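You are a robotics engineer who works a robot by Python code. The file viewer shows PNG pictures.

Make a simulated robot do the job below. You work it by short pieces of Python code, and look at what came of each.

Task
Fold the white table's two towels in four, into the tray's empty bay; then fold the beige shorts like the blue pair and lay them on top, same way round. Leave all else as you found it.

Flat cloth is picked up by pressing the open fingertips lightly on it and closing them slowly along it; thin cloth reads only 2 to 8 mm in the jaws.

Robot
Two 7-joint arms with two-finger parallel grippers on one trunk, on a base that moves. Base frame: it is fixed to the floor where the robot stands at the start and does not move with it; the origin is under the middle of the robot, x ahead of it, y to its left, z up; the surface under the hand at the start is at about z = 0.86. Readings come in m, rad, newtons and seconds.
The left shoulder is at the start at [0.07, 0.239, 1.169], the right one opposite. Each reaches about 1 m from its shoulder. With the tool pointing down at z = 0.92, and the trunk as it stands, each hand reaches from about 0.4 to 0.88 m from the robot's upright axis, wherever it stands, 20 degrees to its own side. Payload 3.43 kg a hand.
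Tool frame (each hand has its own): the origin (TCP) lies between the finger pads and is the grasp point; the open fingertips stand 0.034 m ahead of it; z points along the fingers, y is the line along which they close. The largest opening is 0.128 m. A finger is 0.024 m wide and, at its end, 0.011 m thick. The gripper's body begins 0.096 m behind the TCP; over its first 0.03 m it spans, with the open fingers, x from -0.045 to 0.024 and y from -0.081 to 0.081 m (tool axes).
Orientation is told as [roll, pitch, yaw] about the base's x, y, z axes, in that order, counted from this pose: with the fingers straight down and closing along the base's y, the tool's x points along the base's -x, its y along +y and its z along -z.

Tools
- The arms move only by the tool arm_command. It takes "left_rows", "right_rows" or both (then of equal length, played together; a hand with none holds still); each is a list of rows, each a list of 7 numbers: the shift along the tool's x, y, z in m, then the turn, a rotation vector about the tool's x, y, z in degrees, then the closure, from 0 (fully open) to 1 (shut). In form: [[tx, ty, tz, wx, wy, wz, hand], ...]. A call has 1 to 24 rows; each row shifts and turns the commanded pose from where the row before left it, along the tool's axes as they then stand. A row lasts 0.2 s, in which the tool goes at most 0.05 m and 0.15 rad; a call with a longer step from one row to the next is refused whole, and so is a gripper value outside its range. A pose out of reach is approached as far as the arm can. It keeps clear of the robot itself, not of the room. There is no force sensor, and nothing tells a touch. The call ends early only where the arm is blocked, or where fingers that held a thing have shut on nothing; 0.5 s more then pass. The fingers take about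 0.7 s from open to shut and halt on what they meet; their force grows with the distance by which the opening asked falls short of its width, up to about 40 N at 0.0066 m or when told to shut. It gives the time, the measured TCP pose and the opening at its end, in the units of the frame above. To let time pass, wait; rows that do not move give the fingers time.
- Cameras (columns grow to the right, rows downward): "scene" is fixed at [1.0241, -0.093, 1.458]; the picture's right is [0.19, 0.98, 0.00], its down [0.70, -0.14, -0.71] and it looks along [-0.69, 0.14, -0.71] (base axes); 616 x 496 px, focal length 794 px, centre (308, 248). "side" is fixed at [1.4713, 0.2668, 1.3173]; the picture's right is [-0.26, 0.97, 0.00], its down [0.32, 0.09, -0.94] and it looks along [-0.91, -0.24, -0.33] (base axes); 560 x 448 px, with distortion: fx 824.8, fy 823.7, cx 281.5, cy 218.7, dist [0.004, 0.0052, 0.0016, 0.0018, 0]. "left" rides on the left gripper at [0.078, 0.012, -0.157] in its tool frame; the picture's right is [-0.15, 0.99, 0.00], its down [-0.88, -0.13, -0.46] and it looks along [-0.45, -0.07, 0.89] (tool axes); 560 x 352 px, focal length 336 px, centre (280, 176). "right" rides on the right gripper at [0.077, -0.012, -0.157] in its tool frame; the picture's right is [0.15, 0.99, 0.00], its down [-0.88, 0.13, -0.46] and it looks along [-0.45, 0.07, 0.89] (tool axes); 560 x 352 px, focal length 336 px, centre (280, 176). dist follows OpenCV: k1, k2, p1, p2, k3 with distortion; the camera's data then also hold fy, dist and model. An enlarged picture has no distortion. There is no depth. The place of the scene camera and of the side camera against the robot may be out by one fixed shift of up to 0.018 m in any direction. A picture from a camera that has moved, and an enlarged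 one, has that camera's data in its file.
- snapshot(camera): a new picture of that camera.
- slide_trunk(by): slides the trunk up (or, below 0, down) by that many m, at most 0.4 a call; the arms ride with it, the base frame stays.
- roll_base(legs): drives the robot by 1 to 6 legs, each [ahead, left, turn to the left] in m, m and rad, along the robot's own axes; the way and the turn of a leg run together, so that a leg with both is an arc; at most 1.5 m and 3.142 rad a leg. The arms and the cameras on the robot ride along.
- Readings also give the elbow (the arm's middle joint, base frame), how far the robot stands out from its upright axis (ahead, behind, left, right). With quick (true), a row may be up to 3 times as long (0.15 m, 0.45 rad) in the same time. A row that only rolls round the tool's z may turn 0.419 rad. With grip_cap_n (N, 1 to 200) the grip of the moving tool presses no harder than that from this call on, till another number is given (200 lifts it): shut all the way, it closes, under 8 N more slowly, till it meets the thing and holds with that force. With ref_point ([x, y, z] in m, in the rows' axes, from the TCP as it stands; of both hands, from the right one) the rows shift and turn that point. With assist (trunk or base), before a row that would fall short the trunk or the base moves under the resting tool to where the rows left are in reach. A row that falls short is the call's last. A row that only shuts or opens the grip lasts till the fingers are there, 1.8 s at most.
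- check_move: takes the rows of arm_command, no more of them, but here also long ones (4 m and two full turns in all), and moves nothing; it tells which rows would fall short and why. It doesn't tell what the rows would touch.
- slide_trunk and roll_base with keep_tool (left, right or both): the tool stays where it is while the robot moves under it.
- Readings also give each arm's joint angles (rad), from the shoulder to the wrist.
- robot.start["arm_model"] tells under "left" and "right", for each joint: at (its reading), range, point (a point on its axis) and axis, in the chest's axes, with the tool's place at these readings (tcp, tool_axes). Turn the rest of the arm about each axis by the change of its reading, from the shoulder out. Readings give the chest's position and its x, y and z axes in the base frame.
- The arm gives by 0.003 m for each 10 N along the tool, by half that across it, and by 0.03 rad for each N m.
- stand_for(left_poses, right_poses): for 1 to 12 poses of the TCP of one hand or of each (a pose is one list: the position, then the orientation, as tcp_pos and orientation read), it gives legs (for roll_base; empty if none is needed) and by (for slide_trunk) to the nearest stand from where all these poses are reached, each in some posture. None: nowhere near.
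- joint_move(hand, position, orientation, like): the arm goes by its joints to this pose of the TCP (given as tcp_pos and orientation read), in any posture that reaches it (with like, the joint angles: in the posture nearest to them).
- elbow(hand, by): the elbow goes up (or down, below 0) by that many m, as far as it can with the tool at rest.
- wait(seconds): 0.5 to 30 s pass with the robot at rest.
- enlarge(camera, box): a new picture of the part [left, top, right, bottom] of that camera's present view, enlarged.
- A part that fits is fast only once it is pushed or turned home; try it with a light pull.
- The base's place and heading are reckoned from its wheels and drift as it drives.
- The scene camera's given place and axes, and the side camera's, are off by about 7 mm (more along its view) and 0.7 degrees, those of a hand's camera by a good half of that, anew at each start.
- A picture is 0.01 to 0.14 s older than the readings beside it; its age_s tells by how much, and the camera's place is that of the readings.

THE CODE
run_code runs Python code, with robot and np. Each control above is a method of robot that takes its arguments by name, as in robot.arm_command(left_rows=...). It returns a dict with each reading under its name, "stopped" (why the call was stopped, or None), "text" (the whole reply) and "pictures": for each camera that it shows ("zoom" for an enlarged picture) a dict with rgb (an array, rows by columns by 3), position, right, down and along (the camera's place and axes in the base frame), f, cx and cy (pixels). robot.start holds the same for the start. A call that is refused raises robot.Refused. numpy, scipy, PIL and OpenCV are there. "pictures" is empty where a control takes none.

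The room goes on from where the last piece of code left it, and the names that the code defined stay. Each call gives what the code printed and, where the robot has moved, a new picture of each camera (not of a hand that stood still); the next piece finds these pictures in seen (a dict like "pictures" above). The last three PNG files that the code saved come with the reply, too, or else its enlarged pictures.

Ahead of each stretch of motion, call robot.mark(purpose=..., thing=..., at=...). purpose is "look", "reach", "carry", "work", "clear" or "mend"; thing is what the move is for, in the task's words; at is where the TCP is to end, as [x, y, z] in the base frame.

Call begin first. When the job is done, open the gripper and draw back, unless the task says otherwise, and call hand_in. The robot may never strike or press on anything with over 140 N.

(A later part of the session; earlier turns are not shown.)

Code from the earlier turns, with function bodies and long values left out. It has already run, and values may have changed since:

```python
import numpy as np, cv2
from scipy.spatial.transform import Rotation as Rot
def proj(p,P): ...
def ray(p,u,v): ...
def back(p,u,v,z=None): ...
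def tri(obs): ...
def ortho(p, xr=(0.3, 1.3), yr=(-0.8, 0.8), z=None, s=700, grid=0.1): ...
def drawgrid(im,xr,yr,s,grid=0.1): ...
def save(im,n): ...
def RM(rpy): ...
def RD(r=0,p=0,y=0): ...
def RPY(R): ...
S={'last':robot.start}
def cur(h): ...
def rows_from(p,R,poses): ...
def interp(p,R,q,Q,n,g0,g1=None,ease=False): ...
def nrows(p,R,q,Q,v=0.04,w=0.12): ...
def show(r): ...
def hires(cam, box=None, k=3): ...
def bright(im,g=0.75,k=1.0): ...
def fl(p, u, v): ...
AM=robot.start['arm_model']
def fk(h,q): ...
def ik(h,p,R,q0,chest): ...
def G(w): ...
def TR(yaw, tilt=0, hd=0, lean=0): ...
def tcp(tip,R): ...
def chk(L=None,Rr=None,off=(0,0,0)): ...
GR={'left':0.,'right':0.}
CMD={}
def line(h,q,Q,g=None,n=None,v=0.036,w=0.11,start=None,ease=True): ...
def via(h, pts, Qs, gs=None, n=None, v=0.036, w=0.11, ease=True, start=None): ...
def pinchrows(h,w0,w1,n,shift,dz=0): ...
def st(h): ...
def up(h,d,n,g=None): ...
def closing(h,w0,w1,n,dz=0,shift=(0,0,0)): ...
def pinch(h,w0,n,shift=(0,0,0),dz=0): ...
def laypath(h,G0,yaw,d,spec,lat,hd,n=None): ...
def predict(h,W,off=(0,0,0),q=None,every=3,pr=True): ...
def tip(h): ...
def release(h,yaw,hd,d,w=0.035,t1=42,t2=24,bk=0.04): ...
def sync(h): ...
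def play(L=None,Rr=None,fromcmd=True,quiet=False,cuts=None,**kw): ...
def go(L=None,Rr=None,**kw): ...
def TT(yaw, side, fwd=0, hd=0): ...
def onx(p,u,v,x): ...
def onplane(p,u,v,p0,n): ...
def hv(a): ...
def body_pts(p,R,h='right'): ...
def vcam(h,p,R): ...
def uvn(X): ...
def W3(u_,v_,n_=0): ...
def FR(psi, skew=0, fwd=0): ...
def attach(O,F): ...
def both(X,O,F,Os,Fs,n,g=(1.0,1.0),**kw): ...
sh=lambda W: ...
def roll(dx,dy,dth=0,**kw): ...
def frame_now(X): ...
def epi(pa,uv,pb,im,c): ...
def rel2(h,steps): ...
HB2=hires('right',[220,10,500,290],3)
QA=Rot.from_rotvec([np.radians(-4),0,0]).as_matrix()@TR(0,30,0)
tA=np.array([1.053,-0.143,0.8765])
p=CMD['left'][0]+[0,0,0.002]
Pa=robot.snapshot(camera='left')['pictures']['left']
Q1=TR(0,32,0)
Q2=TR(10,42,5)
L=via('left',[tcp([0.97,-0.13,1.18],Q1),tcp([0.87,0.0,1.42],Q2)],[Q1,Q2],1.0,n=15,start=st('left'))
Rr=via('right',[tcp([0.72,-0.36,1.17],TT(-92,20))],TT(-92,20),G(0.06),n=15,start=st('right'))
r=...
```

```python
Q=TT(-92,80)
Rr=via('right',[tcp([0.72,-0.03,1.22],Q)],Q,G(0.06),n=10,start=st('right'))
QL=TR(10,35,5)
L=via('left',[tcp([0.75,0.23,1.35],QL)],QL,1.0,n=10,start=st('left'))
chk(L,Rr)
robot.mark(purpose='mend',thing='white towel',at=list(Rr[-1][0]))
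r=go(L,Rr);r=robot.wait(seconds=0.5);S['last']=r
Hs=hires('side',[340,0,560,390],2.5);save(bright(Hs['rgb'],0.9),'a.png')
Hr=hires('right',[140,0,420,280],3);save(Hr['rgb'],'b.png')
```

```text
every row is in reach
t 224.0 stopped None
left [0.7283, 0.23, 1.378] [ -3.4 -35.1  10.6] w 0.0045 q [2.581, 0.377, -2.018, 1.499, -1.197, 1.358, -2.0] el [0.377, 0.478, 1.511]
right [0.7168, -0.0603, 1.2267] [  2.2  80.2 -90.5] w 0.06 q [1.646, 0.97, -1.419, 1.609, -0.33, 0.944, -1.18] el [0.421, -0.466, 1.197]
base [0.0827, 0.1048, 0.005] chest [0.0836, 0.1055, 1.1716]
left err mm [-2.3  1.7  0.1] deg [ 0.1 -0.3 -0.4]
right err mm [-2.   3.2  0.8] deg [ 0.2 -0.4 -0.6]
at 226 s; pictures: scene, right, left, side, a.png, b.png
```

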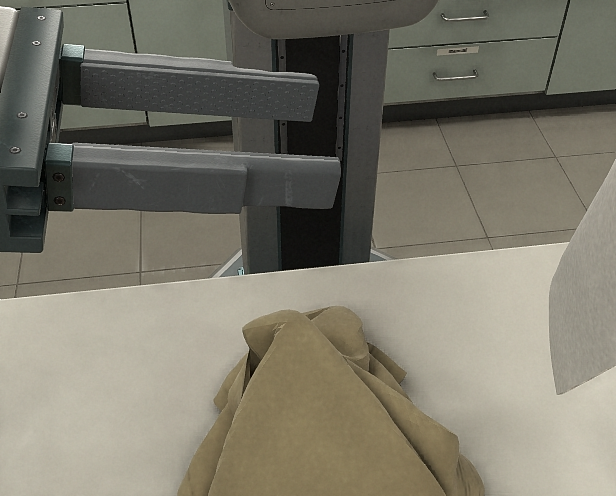

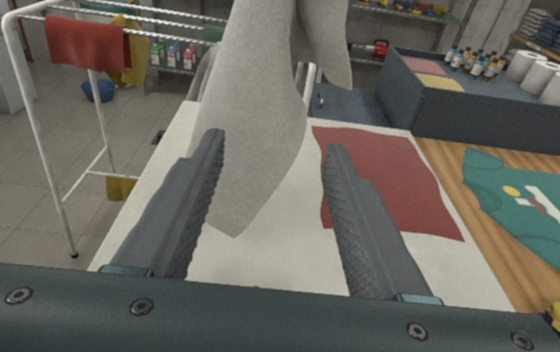

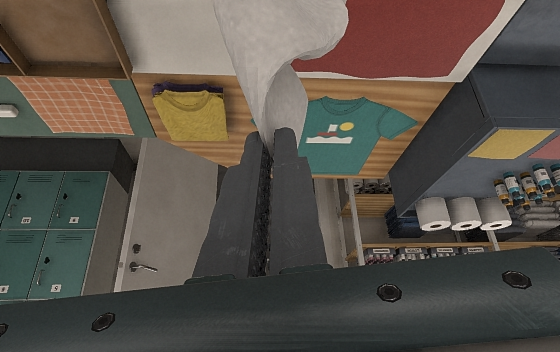

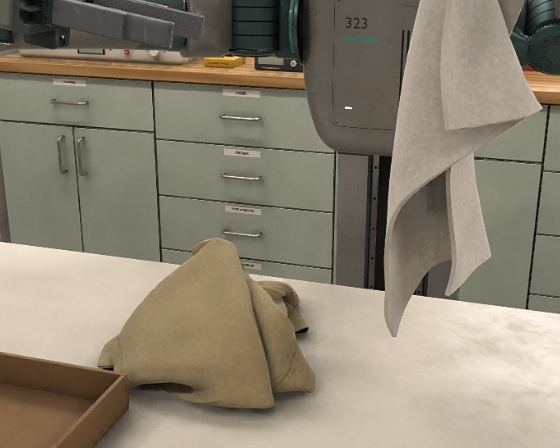

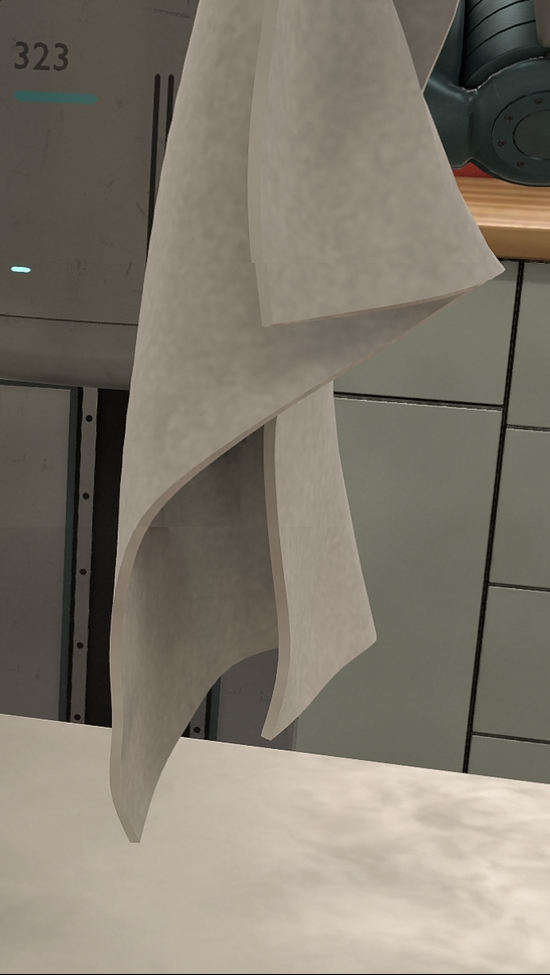

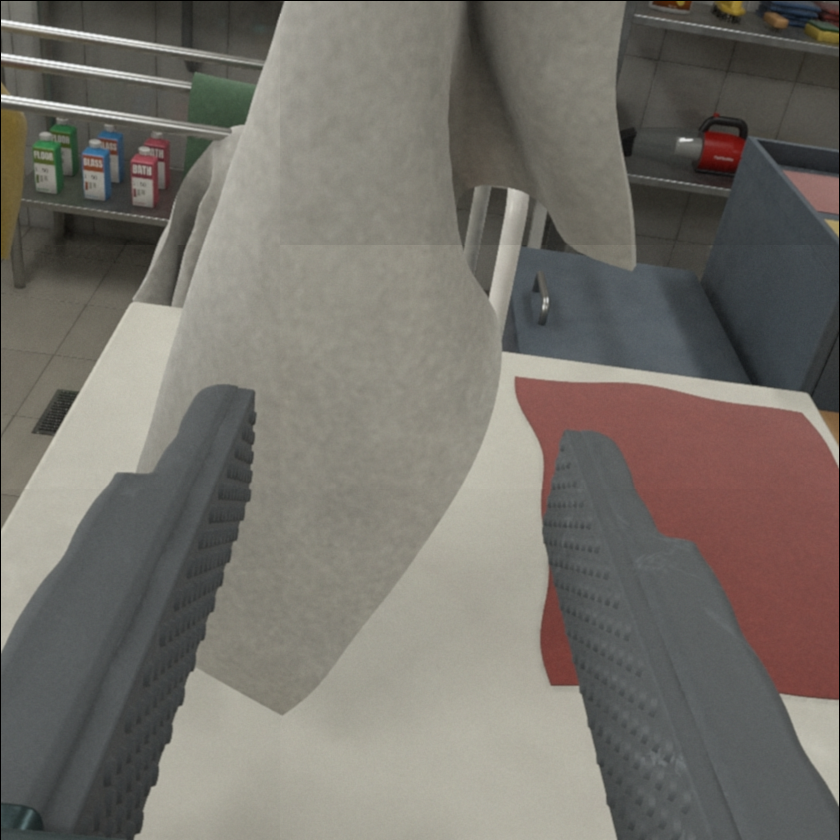

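```python
C,e=tri([(Hs,266,326),(Hr,635,268)]);print('C',C.round(3),e)
C2,e=tri([(Hs,503,271),(Hr,476,186)]);print('fold',C2.round(3),e)
D,e=tri([(Hs,136,842),(Hr,283,714)]);print('D',D.round(3),e)
im=Hr['rgb'].copy()
def epi(pa,uv,pb,im,c,ss):
    d_=ray(pa,*uv)
    for s in ss:
        q=proj(pb,pa['position']+s*d_)[0];cv2.circle(im,(int(q[0]),int(q[1])),4 if round(s*100)%5==0 else 2,c,-1)
    print(uv,[(round(s,2),(pa['position']+s*d_).round(3).tolist()) for s in ss[::5]])
epi(Hs,(249,170),Hr,im,(255,0,0),np.arange(0.6,0.86,0.01));save(im,'a.png')
print(np.linalg.norm(C-tip('left')),np.linalg.norm(D-tip('left')),proj(Hs,[tip('right')]))
```

```text
C [0.83  0.228 1.168] [0.001109551836342269, 0.0011095518363423717]
fold [0.761 0.299 1.173] [0.0032648958197187498, 0.003264895819718887]
D [0.694 0.179 0.912] [0.0026318771822100534, 0.002631877182209956]
(249, 170) [(np.float64(0.6), [0.88, 0.224, 1.225]), (np.float64(0.65), [0.831, 0.22, 1.217]), (np.float64(0.7), [0.782, 0.217, 1.209]), (np.float64(0.75), [0.732, 0.213, 1.201]), (np.float64(0.8), [0.683, 0.209, 1.194]), (np.float64(0.85), [0.634, 0.206, 1.186])]
0.19924271145706693 0.44450614233686275 [[-388.14827702   90.09153978]]
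at 226 s; pictures: a.png
```

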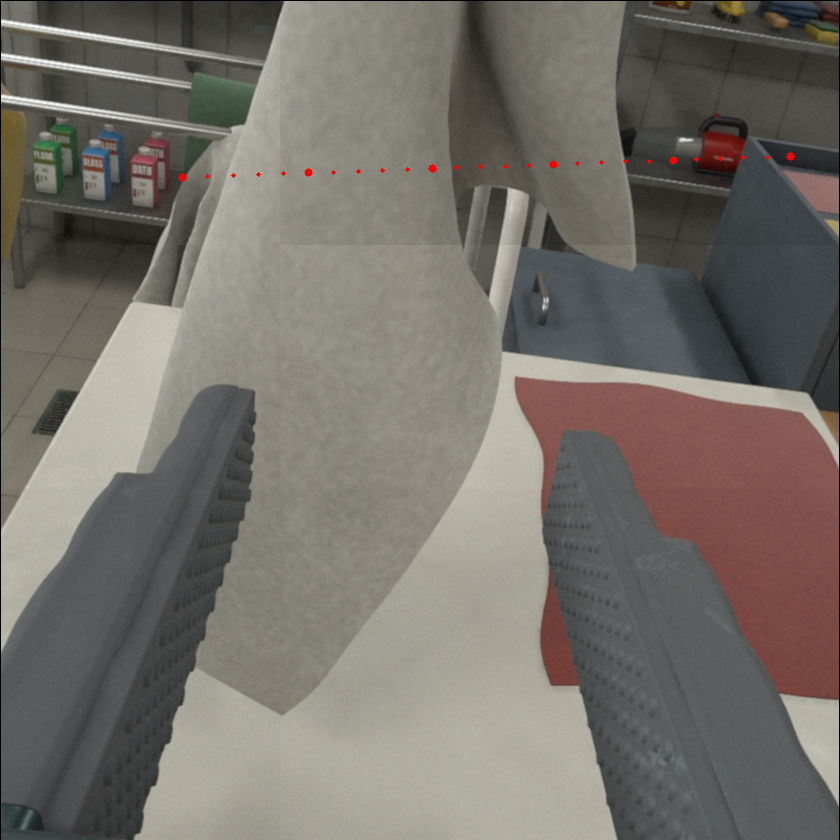

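```python
Q=TT(-84,85);tC=np.array([0.824,0.253,1.186])
Rr=via('right',[tcp(tC-0.07*Q[:,2],Q),tcp(tC,Q)],Q,G(0.044),n=11,start=st('right'))
chk(None,Rr)
robot.mark(purpose='mend',thing='white towel',at=list(Rr[-1][0]))
r=go(None,Rr)
Pa=robot.snapshot(camera='right')['pictures']['right'];Pb=robot.snapshot(camera='side')['pictures']['side']
```

```text
every row is in reach
t 229.0 stopped None
left [0.729, 0.2321, 1.3773] [ -3.4 -35.   10.5] w 0.0045 q [2.581, 0.377, -2.016, 1.499, -1.196, 1.36, -2.002] el [0.376, 0.478, 1.511]
right [0.8296, 0.2233, 1.1902] [  0.2  84.9 -84.3] w 0.0441 q [1.571, 0.257, -1.421, 0.977, -0.279, 0.967, -1.363] el [0.574, -0.208, 1.176]
base [0.0827, 0.1049, 0.005] chest [0.0848, 0.1069, 1.1711]
right err mm [2.1 4.  1.2] deg [-0.1 -0.  -0.5]
at 231 s; pictures: scene, right, side
```

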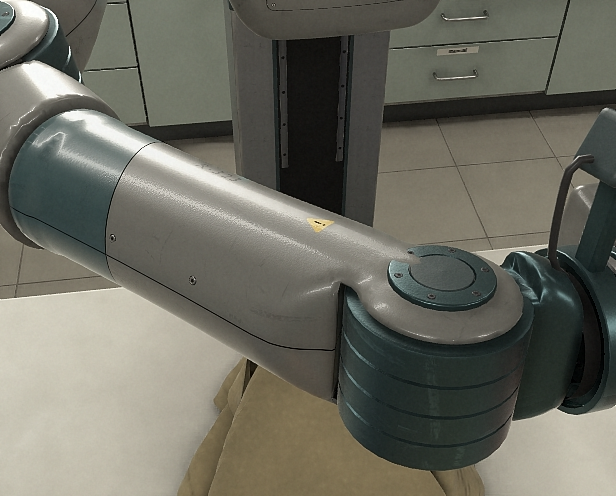

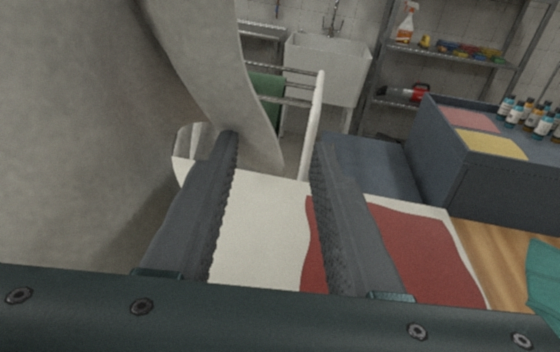

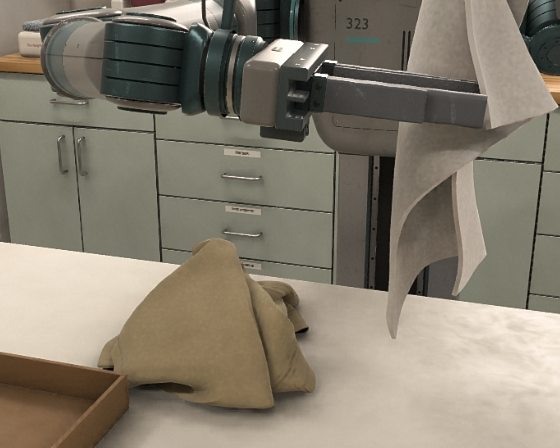

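```python
P={}
for c in ['side','scene','left','right']:
    r=robot.snapshot(camera=c)
    P[c]=r['pictures'][c]
print(r['text'][:1500])
from PIL import Image
W=Image.new('RGB',(1176,496+352))
W.paste(Image.fromarray(P['side']['rgb']),(0,0))
W.paste(Image.fromarray(P['scene']['rgb']),(560,0))
W.paste(Image.fromarray(P['left']['rgb']),(0,496))
W.paste(Image.fromarray(P['right']['rgb']),(560,496))
W.save('all.png')
```

```text
taken
at 232 s; pictures: all.png
```

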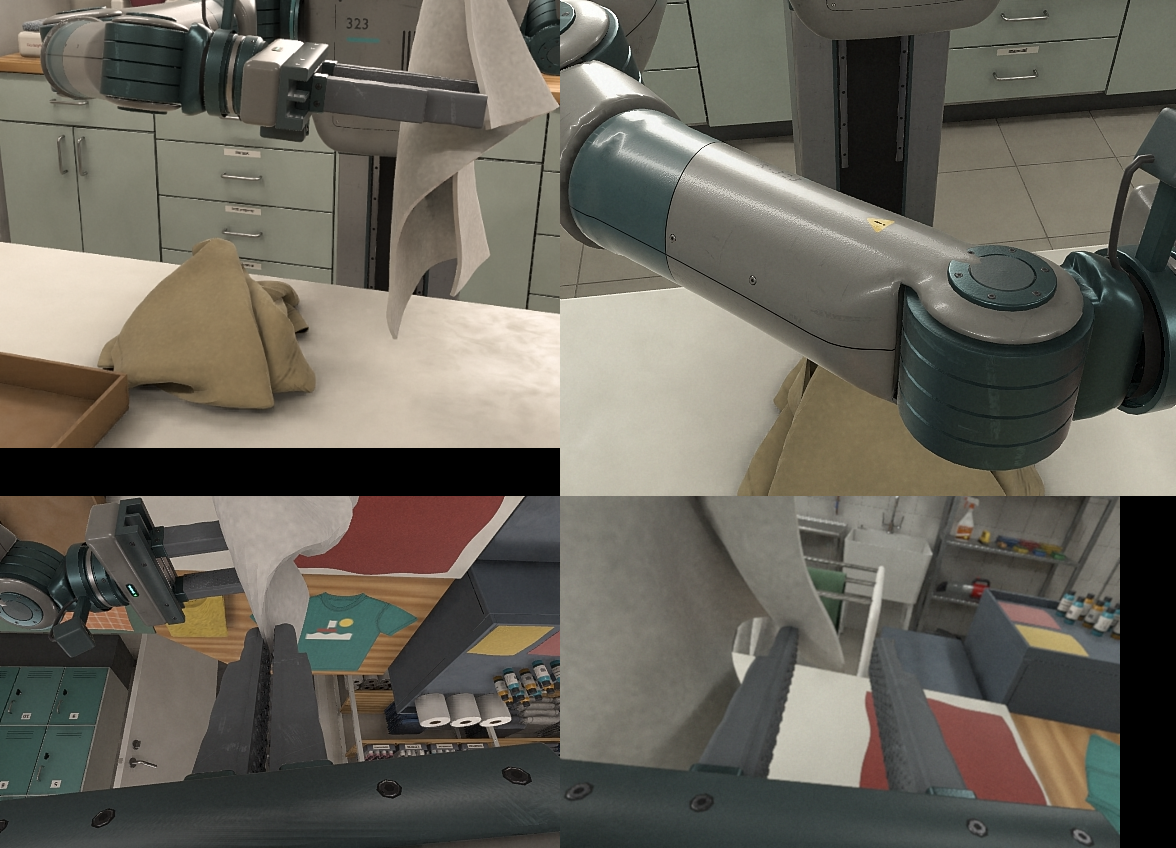

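```python
a=robot.enlarge(camera='side',box=[380,0,560,144])['pictures']['zoom']
b=robot.enlarge(camera='right',box=[120,0,400,240])['pictures']['zoom']
c=robot.enlarge(camera='left',box=[120,0,400,176])['pictures']['zoom']
Za,Zb,Zc=a,b,c
print(a['rgb'].shape,b['rgb'].shape,c['rgb'].shape)
for h in ['left','right']:
    print(h,cur(h),tip(h))
print(S['last'].keys())
```

```text
(445, 560, 3) (352, 560, 3) (352, 560, 3)
left (array([0.729 , 0.2321, 1.3773]), array([[-0.80539798, -0.14840061,  0.57385657],
       [-0.14905546,  0.98774725,  0.04623687],
       [-0.57368682, -0.04829738, -0.81764955]])) [0.75 0.23 1.35]
right (array([0.8296, 0.2233, 1.1902]), array([[-8.83522409e-03,  9.95317715e-01, -9.62527177e-02],
       [ 8.82384551e-02,  9.66570022e-02,  9.91398708e-01],
       [ 9.96060196e-01,  2.66038649e-04, -8.86792837e-02]])) [0.824 0.253 1.186]
dict_keys(['stopped', 'text', 't', 'left_tcp_pos', 'left_orientation', 'left_width', 'left_joint angles', 'left_elbow', 'right_tcp_pos', 'right_orientation', 'right_width', 'right_joint angles', 'right_elbow', "right joints allow a turn about the tool's z of", 'trunk travel left (down, up)', 'robot x, y, heading', 'stands out', 'chest position', 'chest axes', 'pictures'])
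at 232 s; pictures: 630_zoom.png, 631_zoom.png, 632_zoom.png
```

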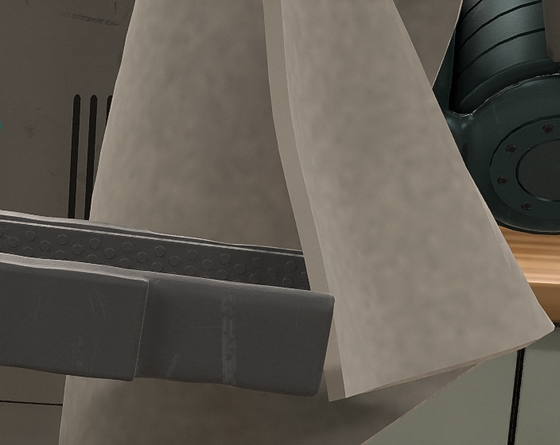

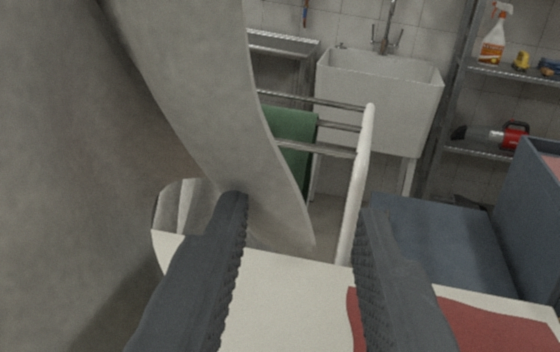

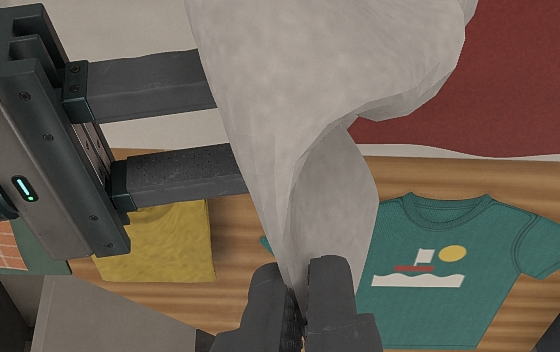

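```python
print(tri([(Za,337,399),(Zb,313,246)]))
```

```text
(array([0.83066586, 0.25980894, 1.17186226]), [1.53195956297207e-05, 1.531959562969973e-05])
at 232 s; pictures: none, as the robot has not moved
```

```python
def hit(pa,uv1,uv2,pb,uv):
    n=np.cross(ray(pa,*uv1),ray(pa,*uv2)); d=ray(pb,*uv)
    t=n@(pa['position']-pb['position'])/(n@d); return pb['position']+t*d
for uv in [(313,246),(280,248),(250,243)]:
    print(hit(Za,(337,399),(553,330),Zb,uv).round(3))
for h in('left','right'):
    print(h,np.round(S['last'][h+'_joint angles'],2),[np.round(j['range'],2).tolist() for j in robot.start['arm_model'][h]['joints']] if 'joints' in robot.start['arm_model'][h] else robot.start['arm_model'][h].keys())
print(S['last']['text'])
```

```text
[0.831 0.26  1.172]
[0.816 0.259 1.168]
[0.803 0.262 1.166]
left [ 2.58  0.38 -2.02  1.5  -1.2   1.36 -2.  ] dict_keys(['at', 'range', 'point', 'axis', 'slides', 'tcp', 'tool_axes'])
right [ 1.57  0.26 -1.42  0.98 -0.28  0.97 -1.36] dict_keys(['at', 'range', 'point', 'axis', 'slides', 'tcp', 'tool_axes'])
t: 229.0
left_tcp_pos: [0.729, 0.2321, 1.3773]
left_orientation: [-0.059, -0.611, 0.183]
left_width: 0.0045
left_joint angles: [2.581, 0.377, -2.016, 1.499, -1.196, 1.36, -2.002]
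left_elbow: [0.376, 0.478, 1.511]
right_tcp_pos: [0.8296, 0.2233, 1.1902]
right_orientation: [0.003, 1.482, -1.471]
right_width: 0.0441
right_joint angles: [1.571, 0.257, -1.421, 0.977, -0.279, 0.967, -1.363]
right_elbow: [0.574, -0.208, 1.176]
right joints allow a turn about the tool's z of: [4.887, -1.92]
trunk travel left (down, up): [-0.652, 0.288]
robot x, y, heading: [0.0827, 0.1049, 0.005]
stands out: [0.83, 0.3, 0.45, 0.4]
chest position: [0.0848, 0.1069, 1.1711]
chest axes: [[1.0, 0.0061, -0.0046], [-0.0061, 1.0, -0.0003], [0.0046, 0.0003, 1.0]]
at 232 s; pictures: none, as the robot has not moved
```

```python
b=robot.enlarge(camera='right',box=[190,90,350,190])['pictures']['zoom']; Zb2=b
im=b['rgb'].astype(float); im=cv2.GaussianBlur(im,(0,0),1.2); im=np.clip((im-60)*2.4,0,255).astype(np.uint8)
save(cv2.resize(im,None,fx=1.8,fy=1.8,interpolation=cv2.INTER_CUBIC),'r.png')
a=robot.enlarge(camera='side',box=[455,60,560,144])['pictures']['zoom']; Za2=a
im=a['rgb'].astype(float); im=np.clip((im-50)*2.0,0,255).astype(np.uint8); save(im,'s.png')
print(np.round(AM['left']['range'],2),np.round(AM['right']['range'],2))
```

```text
[[-1.15  2.97]
 [-0.4   2.57]
 [-2.57  2.57]
 [ 0.03  2.51]
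 [-2.86  2.86]
 [-2.01  2.01]
 [-3.    3.  ]] [[-1.15  2.97]
 [-0.4   2.57]
 [-2.57  2.57]
 [ 0.03  2.51]
 [-2.86  2.86]
 [-2.01  2.01]
 [-3.    3.  ]]
at 232 s; pictures: r.png, s.png
```

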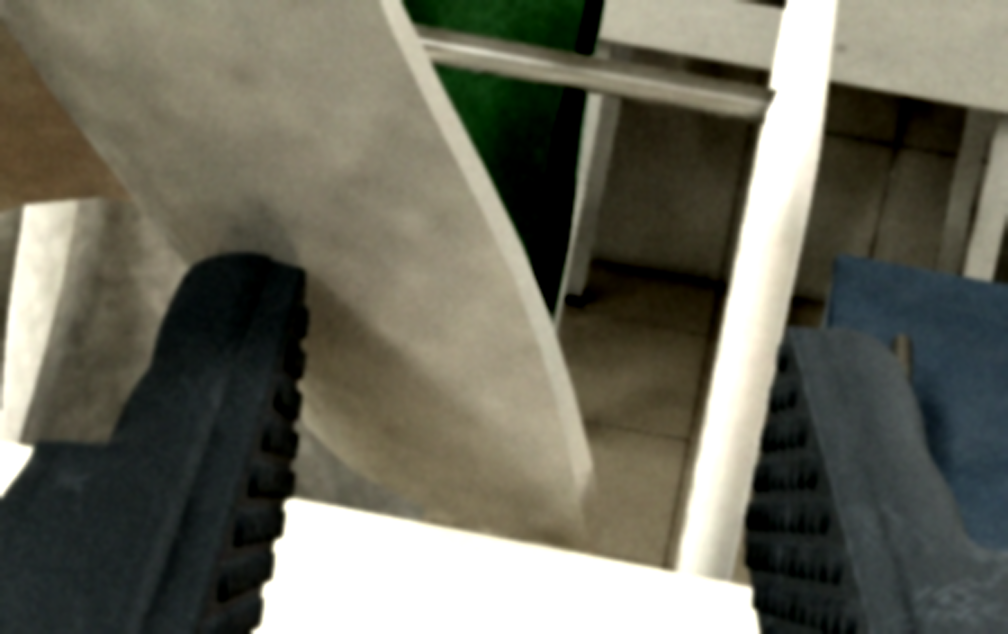

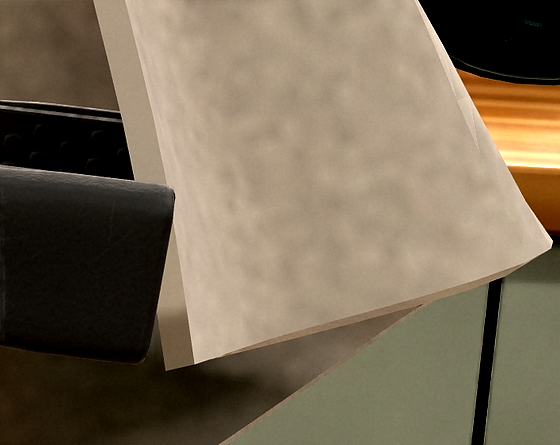

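```python
for uv in [(585,470),(580,540),(380,480),(310,420),(190,260),(130,190),(0,20)]:
    print(uv,hit(Za2,(193,364),(500,275),Zb2,(uv[0]/1.8,uv[1]/1.8)).round(3))
p,R=cur('right')
for s in(-1,1):
    for x in(-0.012,0.012):
        P_=p+R@np.array([x,s*0.022,0.034]); print(s,x,P_.round(3),(proj(Zb2,P_[None])*1.8).round(),proj(Za2,P_[None]).round())
```

```text
(585, 470) [0.83  0.263 1.173]
(580, 540) [0.831 0.254 1.17 ]
(380, 480) [0.81  0.262 1.168]
(310, 420) [0.8   0.27  1.169]
(190, 260) [0.781 0.294 1.173]
(130, 190) [0.77  0.305 1.175]
(0, 20) [0.743 0.337 1.181]
-1 -0.012 [0.805 0.254 1.175] [[322. 445.]] [[146. 303.]]
-1 0.012 [0.804 0.256 1.199] [[346. 215.]] [[174. 146.]]
1 -0.012 [0.848 0.258 1.175] [[759. 504.]] [[165. 369.]]
1 0.012 [0.848 0.26  1.199] [[806. 280.]] [[195. 202.]]
at 232 s; pictures: none, as the robot has not moved
```

```python
r=S['last']
def ikchain(h,poses,base,q=None,z=1.171,pr=True):
    q=np.array(r[h+'_joint angles']) if q is None else q
    out=[]
    for (t,Q),b in zip(poses,base):
        Rb=Rot.from_euler('z',b[2]).as_matrix(); ch=np.array([b[0]+0.007,b[1]+0.002,z-0.004])
        p=tcp(t,Q); q,e=ik(h,Rb.T@(p-ch),Rb.T@Q,q,np.zeros(3)); pts=fk(h,q)[2]@Rb.T+ch
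        if pr: print(h,np.round(t,2),'q',q.round(2),'e',round(e,3),'elb',pts[3].round(2),'wr',pts[5].round(2))
    return q
for yawE,tiltE in[(-70,30),(-92,30),(-92,10)]:
    print(yawE,tiltE)
    poses=[((0.75,0.233,1.35),TR(-25,35,-30)),((0.78,0.45,1.36),TR(-35,25,-10)),((0.79,0.68,1.34),TR(-40,15,0)),((0.79,0.55,1.15),TR(-55,15,40)),((0.79,0.4,1.0),TR((yawE-55)/2,20,70)),((0.79,0.21,0.885),TR(yawE,tiltE,88))]
    ikchain('left',poses,[(0.083,0.105,0),(0.1,0.25,0)]+[(0.13,0.36,0)]*4)
```

```text
-70 30
left [0.75 0.23 1.35] q [ 2.44  0.56 -1.83  1.47 -1.1   1.3  -2.66] e 0.0 elb [0.41 0.55 1.45] wr [0.62 0.31 1.57]
left [0.78 0.45 1.36] q [ 2.37  0.5  -1.72  1.25 -1.22  1.65 -2.99] e 0.0 elb [0.45 0.67 1.44] wr [0.67 0.47 1.6 ]
left [0.79 0.68 1.34] q [ 2.15  0.66 -1.33  1.32 -1.47  2.   -2.99] e 0.382 elb [0.5  0.84 1.37] wr [0.69 0.67 1.59]
left [0.79 0.55 1.15] q [ 1.87  0.5  -1.38  1.59 -1.57  1.96 -2.99] e 0.121 elb [0.57 0.78 1.29] wr [0.73 0.5  1.41]
left [0.79 0.4  1.  ] q [ 1.78  0.13 -1.67  1.4  -1.57  1.81 -2.99] e 0.022 elb [0.62 0.62 1.26] wr [0.76 0.31 1.25]
left [0.79 0.21 0.88] q [ 1.65 -0.39 -1.89  0.88 -1.57  1.71 -2.99] e 0.556 elb [0.59 0.41 1.19] wr [0.73 0.11 1.12]
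-92 30
left [0.75 0.23 1.35] q [ 2.44  0.56 -1.83  1.47 -1.1   1.3  -2.66] e 0.0 elb [0.41 0.55 1.45] wr [0.62 0.31 1.57]
left [0.78 0.45 1.36] q [ 2.37  0.5  -1.72  1.25 -1.22  1.65 -2.99] e 0.0 elb [0.45 0.67 1.44] wr [0.67 0.47 1.6 ]
left [0.79 0.68 1.34] q [ 2.15  0.66 -1.33  1.32 -1.47  2.   -2.99] e 0.382 elb [0.5  0.84 1.37] wr [0.69 0.67 1.59]
left [0.79 0.55 1.15] q [ 1.87  0.5  -1.38  1.59 -1.57  1.96 -2.99] e 0.121 elb [0.57 0.78 1.29] wr [0.73 0.5  1.41]
left [0.79 0.4  1.  ] q [ 1.82  0.14 -1.72  1.51 -1.57  1.75 -2.99] e 0.318 elb [0.62 0.63 1.27] wr [0.73 0.31 1.25]
left [0.79 0.21 0.88] q [ 1.74 -0.32 -1.97  1.18 -1.57  1.56 -2.99] e 1.054 elb [0.6  0.44 1.22] wr [0.68 0.13 1.12]
-92 10
left [0.75 0.23 1.35] q [ 2.44  0.56 -1.83  1.47 -1.1   1.3  -2.66] e 0.0 elb [0.41 0.55 1.45] wr [0.62 0.31 1.57]
left [0.78 0.45 1.36] q [ 2.37  0.5  -1.72  1.25 -1.22  1.65 -2.99] e 0.0 elb [0.45 0.67 1.44] wr [0.67 0.47 1.6 ]
left [0.79 0.68 1.34] q [ 2.15  0.66 -1.33  1.32 -1.47  2.   -2.99] e 0.382 elb [0.5  0.84 1.37] wr [0.69 0.67 1.59]
left [0.79 0.55 1.15] q [ 1.87  0.5  -1.38  1.59 -1.57  1.96 -2.99] e 0.121 elb [0.57 0.78 1.29] wr [0.73 0.5  1.41]
left [0.79 0.4  1.  ] q [ 1.82  0.14 -1.72  1.51 -1.57  1.75 -2.99] e 0.318 elb [0.62 0.63 1.27] wr [0.73 0.31 1.25]
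left [0.79 0.21 0.88] q [ 1.77 -0.16 -1.93  1.35 -1.57  1.31 -2.99] e 0.848 elb [0.61 0.5  1.24] wr [0.69 0.19 1.14]
at 232 s; pictures: none, as the robot has not moved
```

```python
from scipy.spatial.transform import Slerp
sync('right'); GR['right']=G(0.044)
tl=tip('left'); print(tl, CMD['left'][0])
n=24
L=[]
for i in range(1,n+1):
    s=np.clip((i-2)/(n-2),0,1); s=0.55*s+0.45*(0.5-0.5*np.cos(np.pi*s))
    yaw=10+265*s
    # lean vector (deg) in the world: from 35 toward 5 deg, through a mild forward lean, to 35 toward 275
    from scipy.interpolate import PchipInterpolator as PI
    lv=PI([0,0.25,0.55,0.8,1.0],np.array([35*hv(5)[:2],[24,6],[16,-4],[11,-18],35*hv(-85)[:2]]))(s)
    Q=TR(yaw,np.linalg.norm(lv),np.degrees(np.arctan2(lv[1],lv[0])))
    t=tl+(np.array([0.72,0.26,1.35])-tl)*min(1,2*s)
    L.append((tcp(t,Q),Q,1.0))
Q1=CMD['right'][1];Q2=TT(-105,85);Q3=TT(-135,85)
Rr=via('right',[tcp((0.836,0.15,1.19),Q1),tcp((0.76,0.07,1.19),Q2),tcp((0.625,0.10,1.19),Q3)],[Q1,Q2,Q3],[G(0.05),G(0.06),G(0.06)],n=18,start=st('right'))
Rr+= [Rr[-1]]*6
predict('left',L); predict('right',Rr[:18])
rw=np.array(rows_from(*CMD['left'],L)); print(np.linalg.norm(rw[:,3:6],axis=1).round(1))
rw=np.array(rows_from(*CMD['right'],Rr)); print(np.linalg.norm(rw[:,:3],axis=1).round(3))
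chk(L,Rr)
```

```text
[0.75 0.23 1.35] [0.73057261 0.22830032 1.37785117]
left 2 q [ 2.58  0.35 -2.04  1.46 -1.16  1.39 -1.9 ] e 0.0 elbow [0.38 0.47 1.51] wrist [0.6  0.21 1.57]
left 5 q [ 2.6   0.31 -2.1   1.38 -1.05  1.44 -1.48] e 0.0 elbow [0.38 0.45 1.52] wrist [0.61 0.21 1.59]
left 8 q [ 2.63  0.27 -2.2   1.3  -0.91  1.47 -0.93] e 0.0 elbow [0.38 0.43 1.53] wrist [0.63 0.22 1.6 ]
left 11 q [ 2.67  0.26 -2.33  1.26 -0.71  1.45 -0.28] e 0.0 elbow [0.36 0.44 1.53] wrist [0.64 0.25 1.61]
left 14 q [ 2.7   0.26 -2.47  1.22 -0.48  1.42  0.37] e 0.0 elbow [0.35 0.44 1.54] wrist [0.65 0.29 1.61]
left 17 q [ 2.7   0.29 -2.56  1.19 -0.29  1.4   1.  ] e 0.0 elbow [0.36 0.45 1.53] wrist [0.67 0.33 1.6 ]
left 20 q [ 2.65  0.34 -2.56  1.15 -0.15  1.43  1.56] e 0.0 elbow [0.37 0.47 1.52] wrist [0.69 0.38 1.59]
left 23 q [ 2.6   0.39 -2.56  1.11 -0.03  1.47  1.96] e 0.0 elbow [0.39 0.49 1.5 ] wrist [0.71 0.41 1.57]
right 2 q [ 1.57  0.33 -1.41  0.96 -0.27  1.06 -1.37] e 0.0 elbow [ 0.57 -0.24  1.17] wrist [ 0.86 -0.07  1.21]
right 5 q [ 1.56  0.45 -1.41  1.06 -0.27  1.05 -1.36] e 0.0 elbow [ 0.55 -0.29  1.17] wrist [ 0.85 -0.13  1.21]
right 8 q [ 1.58  0.78 -1.47  1.6  -0.31  0.6  -1.24] e 0.0 elbow [ 0.48 -0.41  1.18] wrist [ 0.73 -0.19  1.21]
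right 11 q [ 1.79  0.94 -1.73  2.03 -0.37  0.09 -1.08] e 0.0 elbow [ 0.43 -0.46  1.22] wrist [ 0.62 -0.18  1.21]
right 14 q [ 2.07  0.91 -2.04  2.36 -0.19 -0.42 -1.14] e 0.0 elbow [ 0.41 -0.45  1.29] wrist [ 0.52 -0.14  1.21]
right 17 q [ 2.26  0.74 -2.21  2.5  -0.14 -0.75 -1.  ] e 0.216 elbow [ 0.42 -0.4   1.37] wrist [ 0.46 -0.1   1.22]
[ 0.   0.   7.1  8.3  9.5 10.7 11.7 12.7 13.5 14.3 15.  15.5 15.8 15.7
 15.6 15.3 14.9 14.3 13.6 12.8 11.8 10.7  9.5  8.2]
[0.019 0.02  0.021 0.021 0.02  0.02  0.026 0.03  0.03  0.025 0.021 0.021
 0.021 0.02  0.02  0.02  0.019 0.018 0.    0.    0.    0.    0.    0.   ]
right hand would fall short: row 18, 19, 20, 21, 22, 23, 24 (row 18: joint 4 at its end (1 is at the shoulder); short by 0.02 m and 0.052 rad; the last pose is in reach with the trunk moved by -0.1 m; with assist the robot looks for a place from which the rows are in reach)
at 232 s; pictures: scene, side
```

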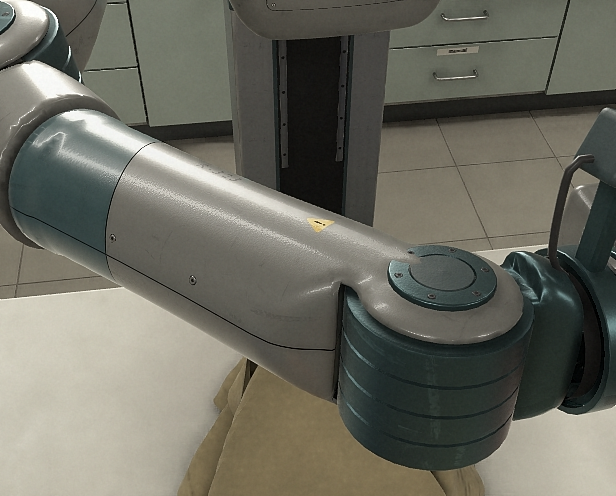

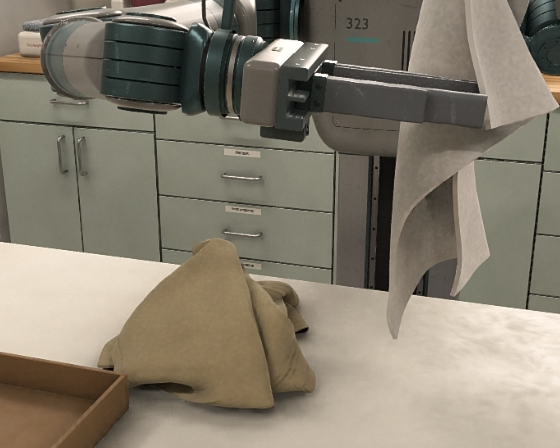

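```python
n=24;L=[]
for i in range(1,n+1):
    s=np.clip((i-2)/(n-2),0,1); s=0.5*s+0.5*(0.5-0.5*np.cos(np.pi*s))
    yaw=10+285*s
    lv=PI([0,0.25,0.55,0.8,1.0],np.array([35*hv(5)[:2],[24,6],[17,-4],[14,-18],35*hv(-70)[:2]]))(s)
    Q=TR(yaw,np.linalg.norm(lv),np.degrees(np.arctan2(lv[1],lv[0])))
    t=tl+(np.array([0.75,0.28,1.35])-tl)*min(1,2*s)
    L.append((tcp(t,Q),Q,1.0))
Q1=CMD['right'][1];Q2=TT(-100,85);Q3=TT(-115,85)
Rr=via('right',[tcp((0.83,0.17,1.19),Q1),tcp((0.785,0.115,1.19),Q2),tcp((0.715,0.115,1.19),Q3)],[Q1,Q2,Q3],[G(0.05),G(0.06),G(0.06)],n=14,start=st('right'))
Rr+= [Rr[-1]]*10
predict('left',L,every=6); predict('right',Rr[:14],every=7)
chk(L,Rr)
robot.mark(purpose='mend',thing='white towel',at=[float(v) for v in L[-1][0]])
r=go(L,Rr,quick=True)
```

```text
left 5 q [ 2.59  0.31 -2.11  1.35 -1.06  1.44 -1.48] e 0.0 elbow [0.39 0.45 1.52] wrist [0.62 0.22 1.59]
left 11 q [ 2.63  0.26 -2.35  1.18 -0.72  1.46 -0.2 ] e 0.0 elbow [0.38 0.43 1.52] wrist [0.66 0.27 1.61]
left 17 q [ 2.65  0.3  -2.56  1.12 -0.32  1.39  1.26] e 0.0 elbow [0.37 0.46 1.52] wrist [0.68 0.36 1.6 ]
left 23 q [ 2.62  0.42 -2.56  1.14 -0.12  1.33  2.28] e 0.0 elbow [0.38 0.5  1.5 ] wrist [0.7  0.43 1.57]
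right 6 q [ 1.56  0.56 -1.43  1.29 -0.29  0.83 -1.31] e 0.0 elbow [ 0.54 -0.33  1.17] wrist [ 0.81 -0.13  1.21]
right 13 q [ 1.87  0.84 -1.83  2.09 -0.32 -0.08 -1.08] e 0.0 elbow [ 0.45 -0.43  1.25] wrist [ 0.6  -0.13  1.21]
every row is in reach
t 237.5 stopped None
left [0.7425, 0.3014, 1.3773] [ -3.3 -34.8 -64.7] w 0.0045 q [2.485, 0.541, -2.178, 1.143, -0.449, 1.395, 2.468] el [0.394, 0.546, 1.463]
right [0.6996, 0.0838, 1.1916] [  -1.3   85.4 -116.3] w 0.06 q [1.861, 0.85, -1.829, 2.094, -0.382, -0.096, -1.037] el [0.449, -0.432, 1.251]
base [0.0828, 0.1048, 0.005] chest [0.0841, 0.1065, 1.1716]
left err mm [-0.8  3.1 -0.6] deg [ 0.1 -0.1 -0.7]
right err mm [-1.1 -0.5 -1.4] deg [ 0.4 -0.1  0. ]
at 238 s; pictures: scene, right, left, side
```

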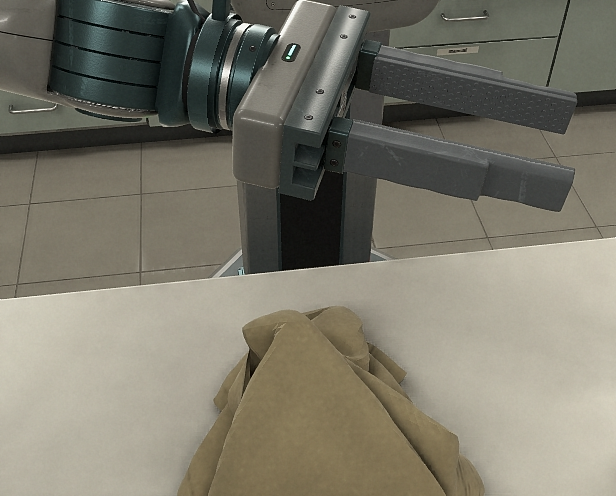

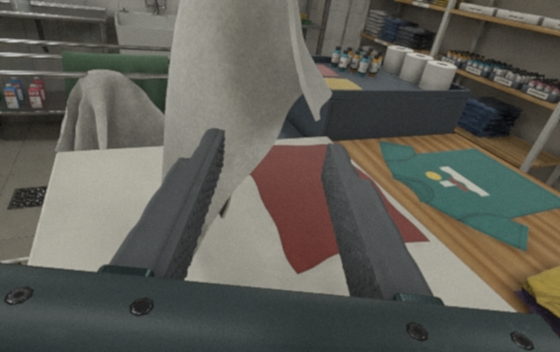

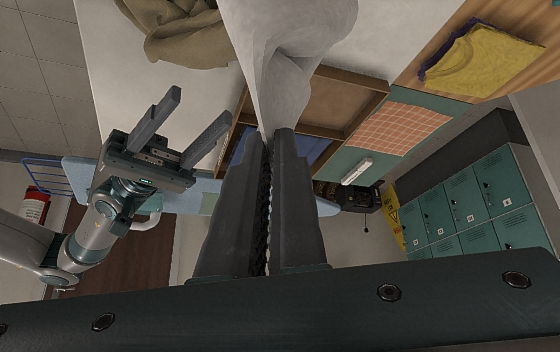

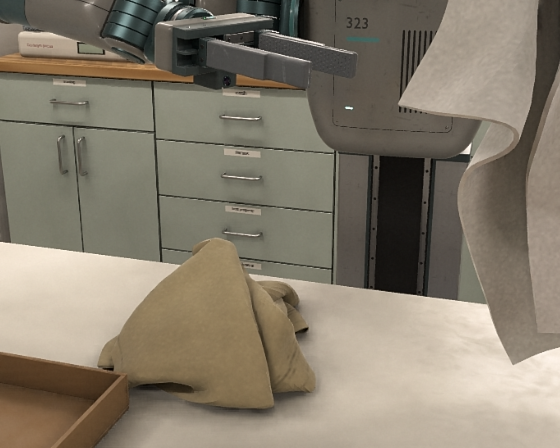

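```python
Za=robot.enlarge(camera='side',box=[380,10,560,154])['pictures']['zoom']
Zb=robot.enlarge(camera='right',box=[220,20,400,133])['pictures']['zoom']
```

```text
at 243 s; pictures: 640_zoom.png, 641_zoom.png
```

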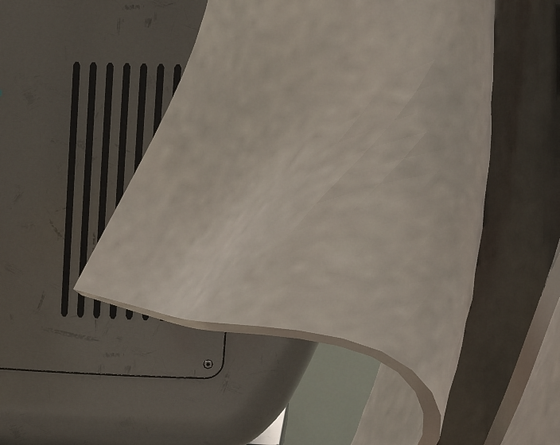

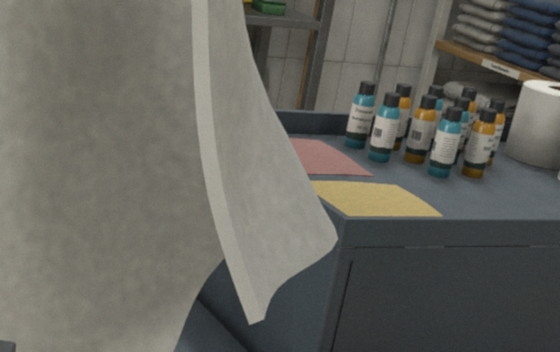

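```python
print(tri([(Za,75,292),(Zb,255,322)]))
print(tri([(Za,190,322),(Zb,273,290)]))
print(tri([(Za,320,332),(Zb,337,240)]))
for uv in[(235,260),(215,180),(203,100)]: print(hit(Za,(75,292),(150,140),Zb,uv).round(3))
s2=robot.snapshot(camera='side')['pictures']['side']; save(s2['rgb'],'s.png')
```

```text
(array([0.76970911, 0.18587275, 1.17331819]), [0.002131847761907236, 0.002131847761907493])
(array([0.79348093, 0.21863142, 1.17020153]), [0.0037698963492245508, 0.0037698963492247607])
(array([0.83586235, 0.25224674, 1.17621699]), [0.0061408123402456735, 0.006140812340246014])
[0.765 0.192 1.187]
[0.759 0.2   1.206]
[0.756 0.208 1.225]
at 243 s; pictures: s.png
```

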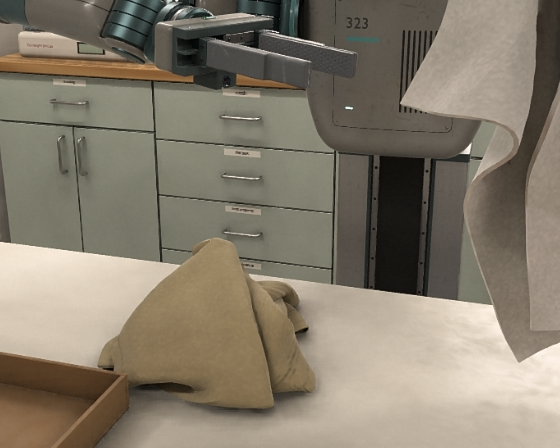

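```python
Q=TT(-120,79)
Rr=via('right',[tcp((0.782,0.221,1.187),Q)],[Q],[G(0.045)],n=6,start=st('right'))
robot.mark(purpose='reach',thing='white towel',at=[float(v) for v in Rr[-1][0]])
r=go(None,Rr)
```

```text
t 245.5 stopped None
left [0.7428, 0.3017, 1.3764] [ -3.3 -34.8 -64.7] w 0.0045 q [2.485, 0.541, -2.178, 1.147, -0.45, 1.393, 2.468] el [0.394, 0.546, 1.462]
right [0.7636, 0.1911, 1.1925] [   1.4   79.2 -118.8] w 0.0441 q [2.032, 0.492, -2.019, 1.876, -0.215, -0.234, -0.979] el [0.5091, -0.307, 1.333]
base [0.0828, 0.1048, 0.005] chest [0.0844, 0.1071, 1.1716]
right err mm [-1.7 -1.  -1. ] deg [ 0.  -0.3 -0.2]
at 246 s; pictures: scene, right, side
```

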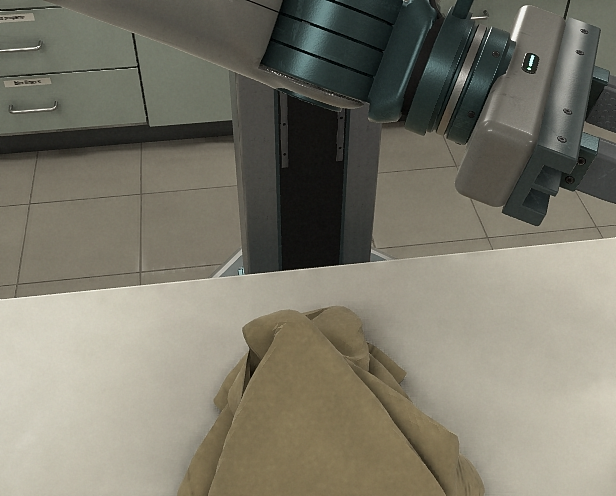

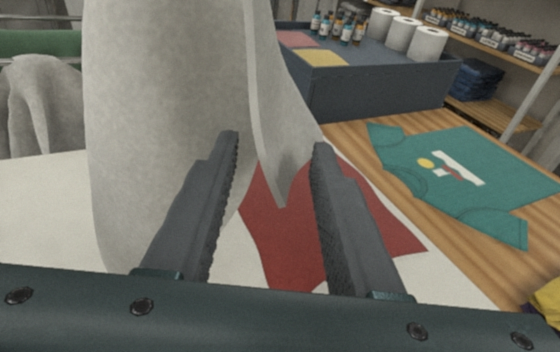

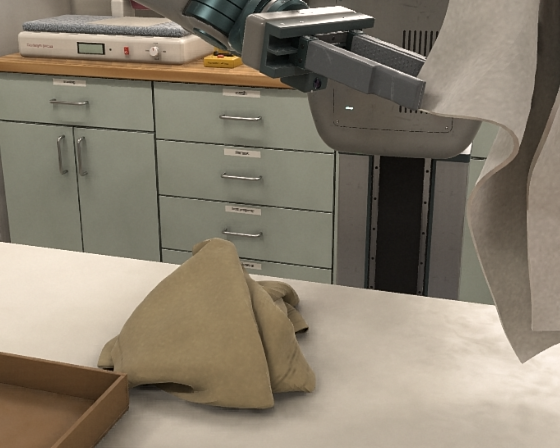

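```python
p,Q=CMD['right']; d=np.r_[0.012*hv(55)[:2],-0.002]
Rr=[(p+0.6*d,Q,G(0.04)),(p+d,Q,G(0.03)),(p+d,Q,1.0)]
robot.mark(purpose='reach',thing='white towel',at=[float(v) for v in p+d])
r=go(None,Rr)
```

```text
t 248.0 stopped None
left [0.7428, 0.3018, 1.3765] [ -3.3 -34.8 -64.7] w 0.0045 q [2.485, 0.541, -2.178, 1.147, -0.45, 1.393, 2.468] el [0.394, 0.546, 1.462]
right [0.7706, 0.2007, 1.1907] [   0.9   79.1 -119.1] w 0.0027 q [2.019, 0.466, -2.014, 1.843, -0.215, -0.225, -0.976] el [0.515, -0.297, 1.331]
base [0.0827, 0.1048, 0.005] chest [0.0845, 0.1072, 1.1716]
right err mm [-1.6 -1.2 -0.8] deg [ 0.  -0.2 -0. ]
at 248 s; pictures: scene, right, side
```

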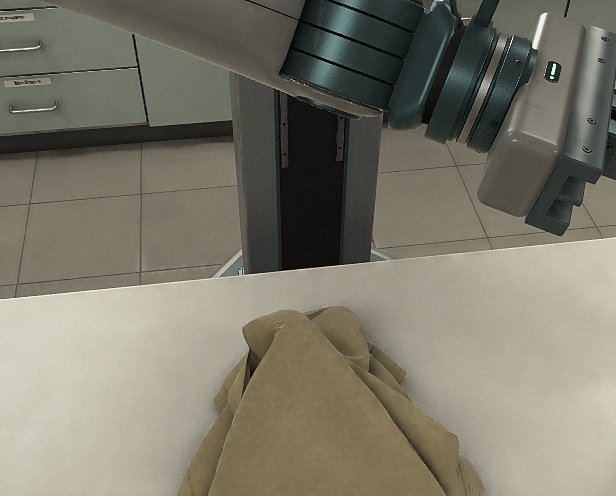

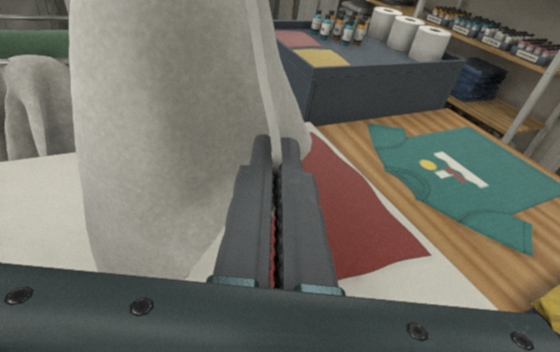

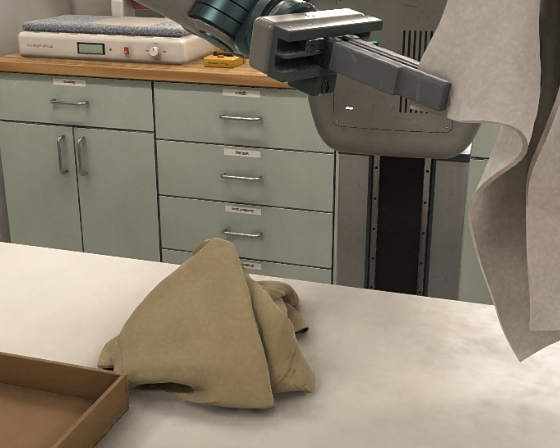

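```python
QL=TR(268,22,-70); QR=TT(-182,20,15,88)
L=via('left',[tcp((0.745,0.29,1.35),QL)],[QL],n=16,start=st('left'))
Qm=TT(-150,55,5,88)
Rr=via('right',[tcp((0.675,0.215,1.215),Qm),tcp((0.567,0.285,1.32),QR)],[Qm,QR],n=16,start=st('right'))
print([round(float(np.linalg.norm((a[0]+0.034*a[1][:,2])-(b[0]+0.034*b[1][:,2]))),3) for a,b in zip(L,Rr)])
predict('right',Rr,every=4);chk(L,Rr)
```

```text
[0.174, 0.171, 0.169, 0.167, 0.166, 0.166, 0.168, 0.169, 0.169, 0.169, 0.169, 0.17, 0.171, 0.174, 0.177, 0.181]
right 3 q [ 2.42  0.28 -2.27  2.07  0.25 -0.46 -0.86] e 0.0 elbow [ 0.45 -0.23  1.47] wrist [0.56 0.04 1.29]
right 7 q [ 2.93 -0.08 -2.48  2.09  0.87 -0.17 -0.71] e 0.0 elbow [ 0.27 -0.08  1.58] wrist [0.48 0.1  1.38]
right 11 q [ 2.74  0.09 -2.02  1.81  2.14 -0.81 -1.74] e 0.0 elbow [ 0.33 -0.14  1.56] wrist [0.46 0.16 1.48]
right 15 q [ 2.69 -0.02 -1.9   1.45  2.45 -1.19 -1.77] e 0.0 elbow [ 0.35 -0.09  1.55] wrist [0.47 0.22 1.57]
every row is in reach
at 249 s; pictures: scene, side
```

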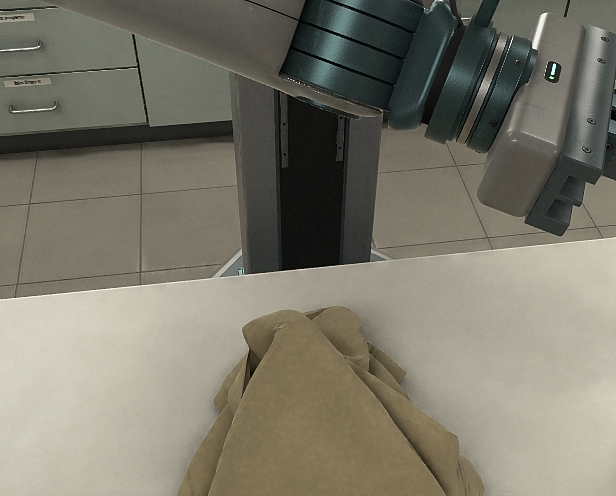

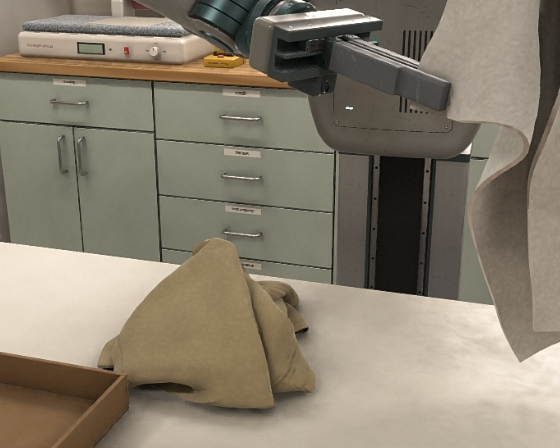

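```python
r=S['last']; ch=np.array(r['chest position'])+np.array([0.005,0,-0.004])
q0=np.array(r['right_joint angles'])
pT=tcp((0.567,0.285,1.32),QR)
q1,e=ik('right',pT,QR,np.array([2.4,0.2,-2.0,1.45,-0.6,1.2,1.2]),ch); print(q1.round(2),e)
def desc(Rm):
    z=Rm[:,2];x=Rm[:,0]; return 'z',z.round(2),'x',x.round(2)
for s in np.linspace(0,1,9):
    q=q0+(q1-q0)*s; a,B,pts,_=fk('right',q); t=a+ch+0.034*B[:,2]
    print(round(s,2),t.round(3),*desc(B),round(float(np.linalg.norm(t-np.array([0.747,0.287,1.35]))),3))
```

```text
[ 2.71 -0.03 -1.92  1.45 -0.67  1.18  1.36] 1.9121759089317532e-05
0.0 [0.788 0.226 1.186] z [ 0.5   0.85 -0.19] x [0.08 0.17 0.98] 0.18
0.12 [0.751 0.265 1.22 ] z [ 0.37  0.9  -0.24] x [0.23 0.16 0.96] 0.132
0.25 [0.713 0.295 1.244] z [ 0.26  0.9  -0.34] x [0.38 0.22 0.9 ] 0.112
0.38 [0.678 0.314 1.259] z [ 0.19  0.87 -0.45] x [0.53 0.3  0.79] 0.118
0.5 [0.646 0.324 1.27 ] z [ 0.15  0.8  -0.58] x [0.66 0.36 0.66] 0.134
0.62 [0.62  0.324 1.278] z [ 0.15  0.7  -0.7 ] x [0.78 0.35 0.52] 0.151
0.75 [0.599 0.316 1.288] z [ 0.19  0.56 -0.81] x [0.88 0.27 0.39] 0.163
0.88 [0.582 0.303 1.301] z [ 0.26  0.4  -0.88] x [0.94 0.1  0.33] 0.173
1.0 [0.567 0.285 1.32 ] z [ 0.35  0.23 -0.91] x [ 0.94 -0.12  0.33] 0.182
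at 249 s; pictures: none, as the robot has not moved
```

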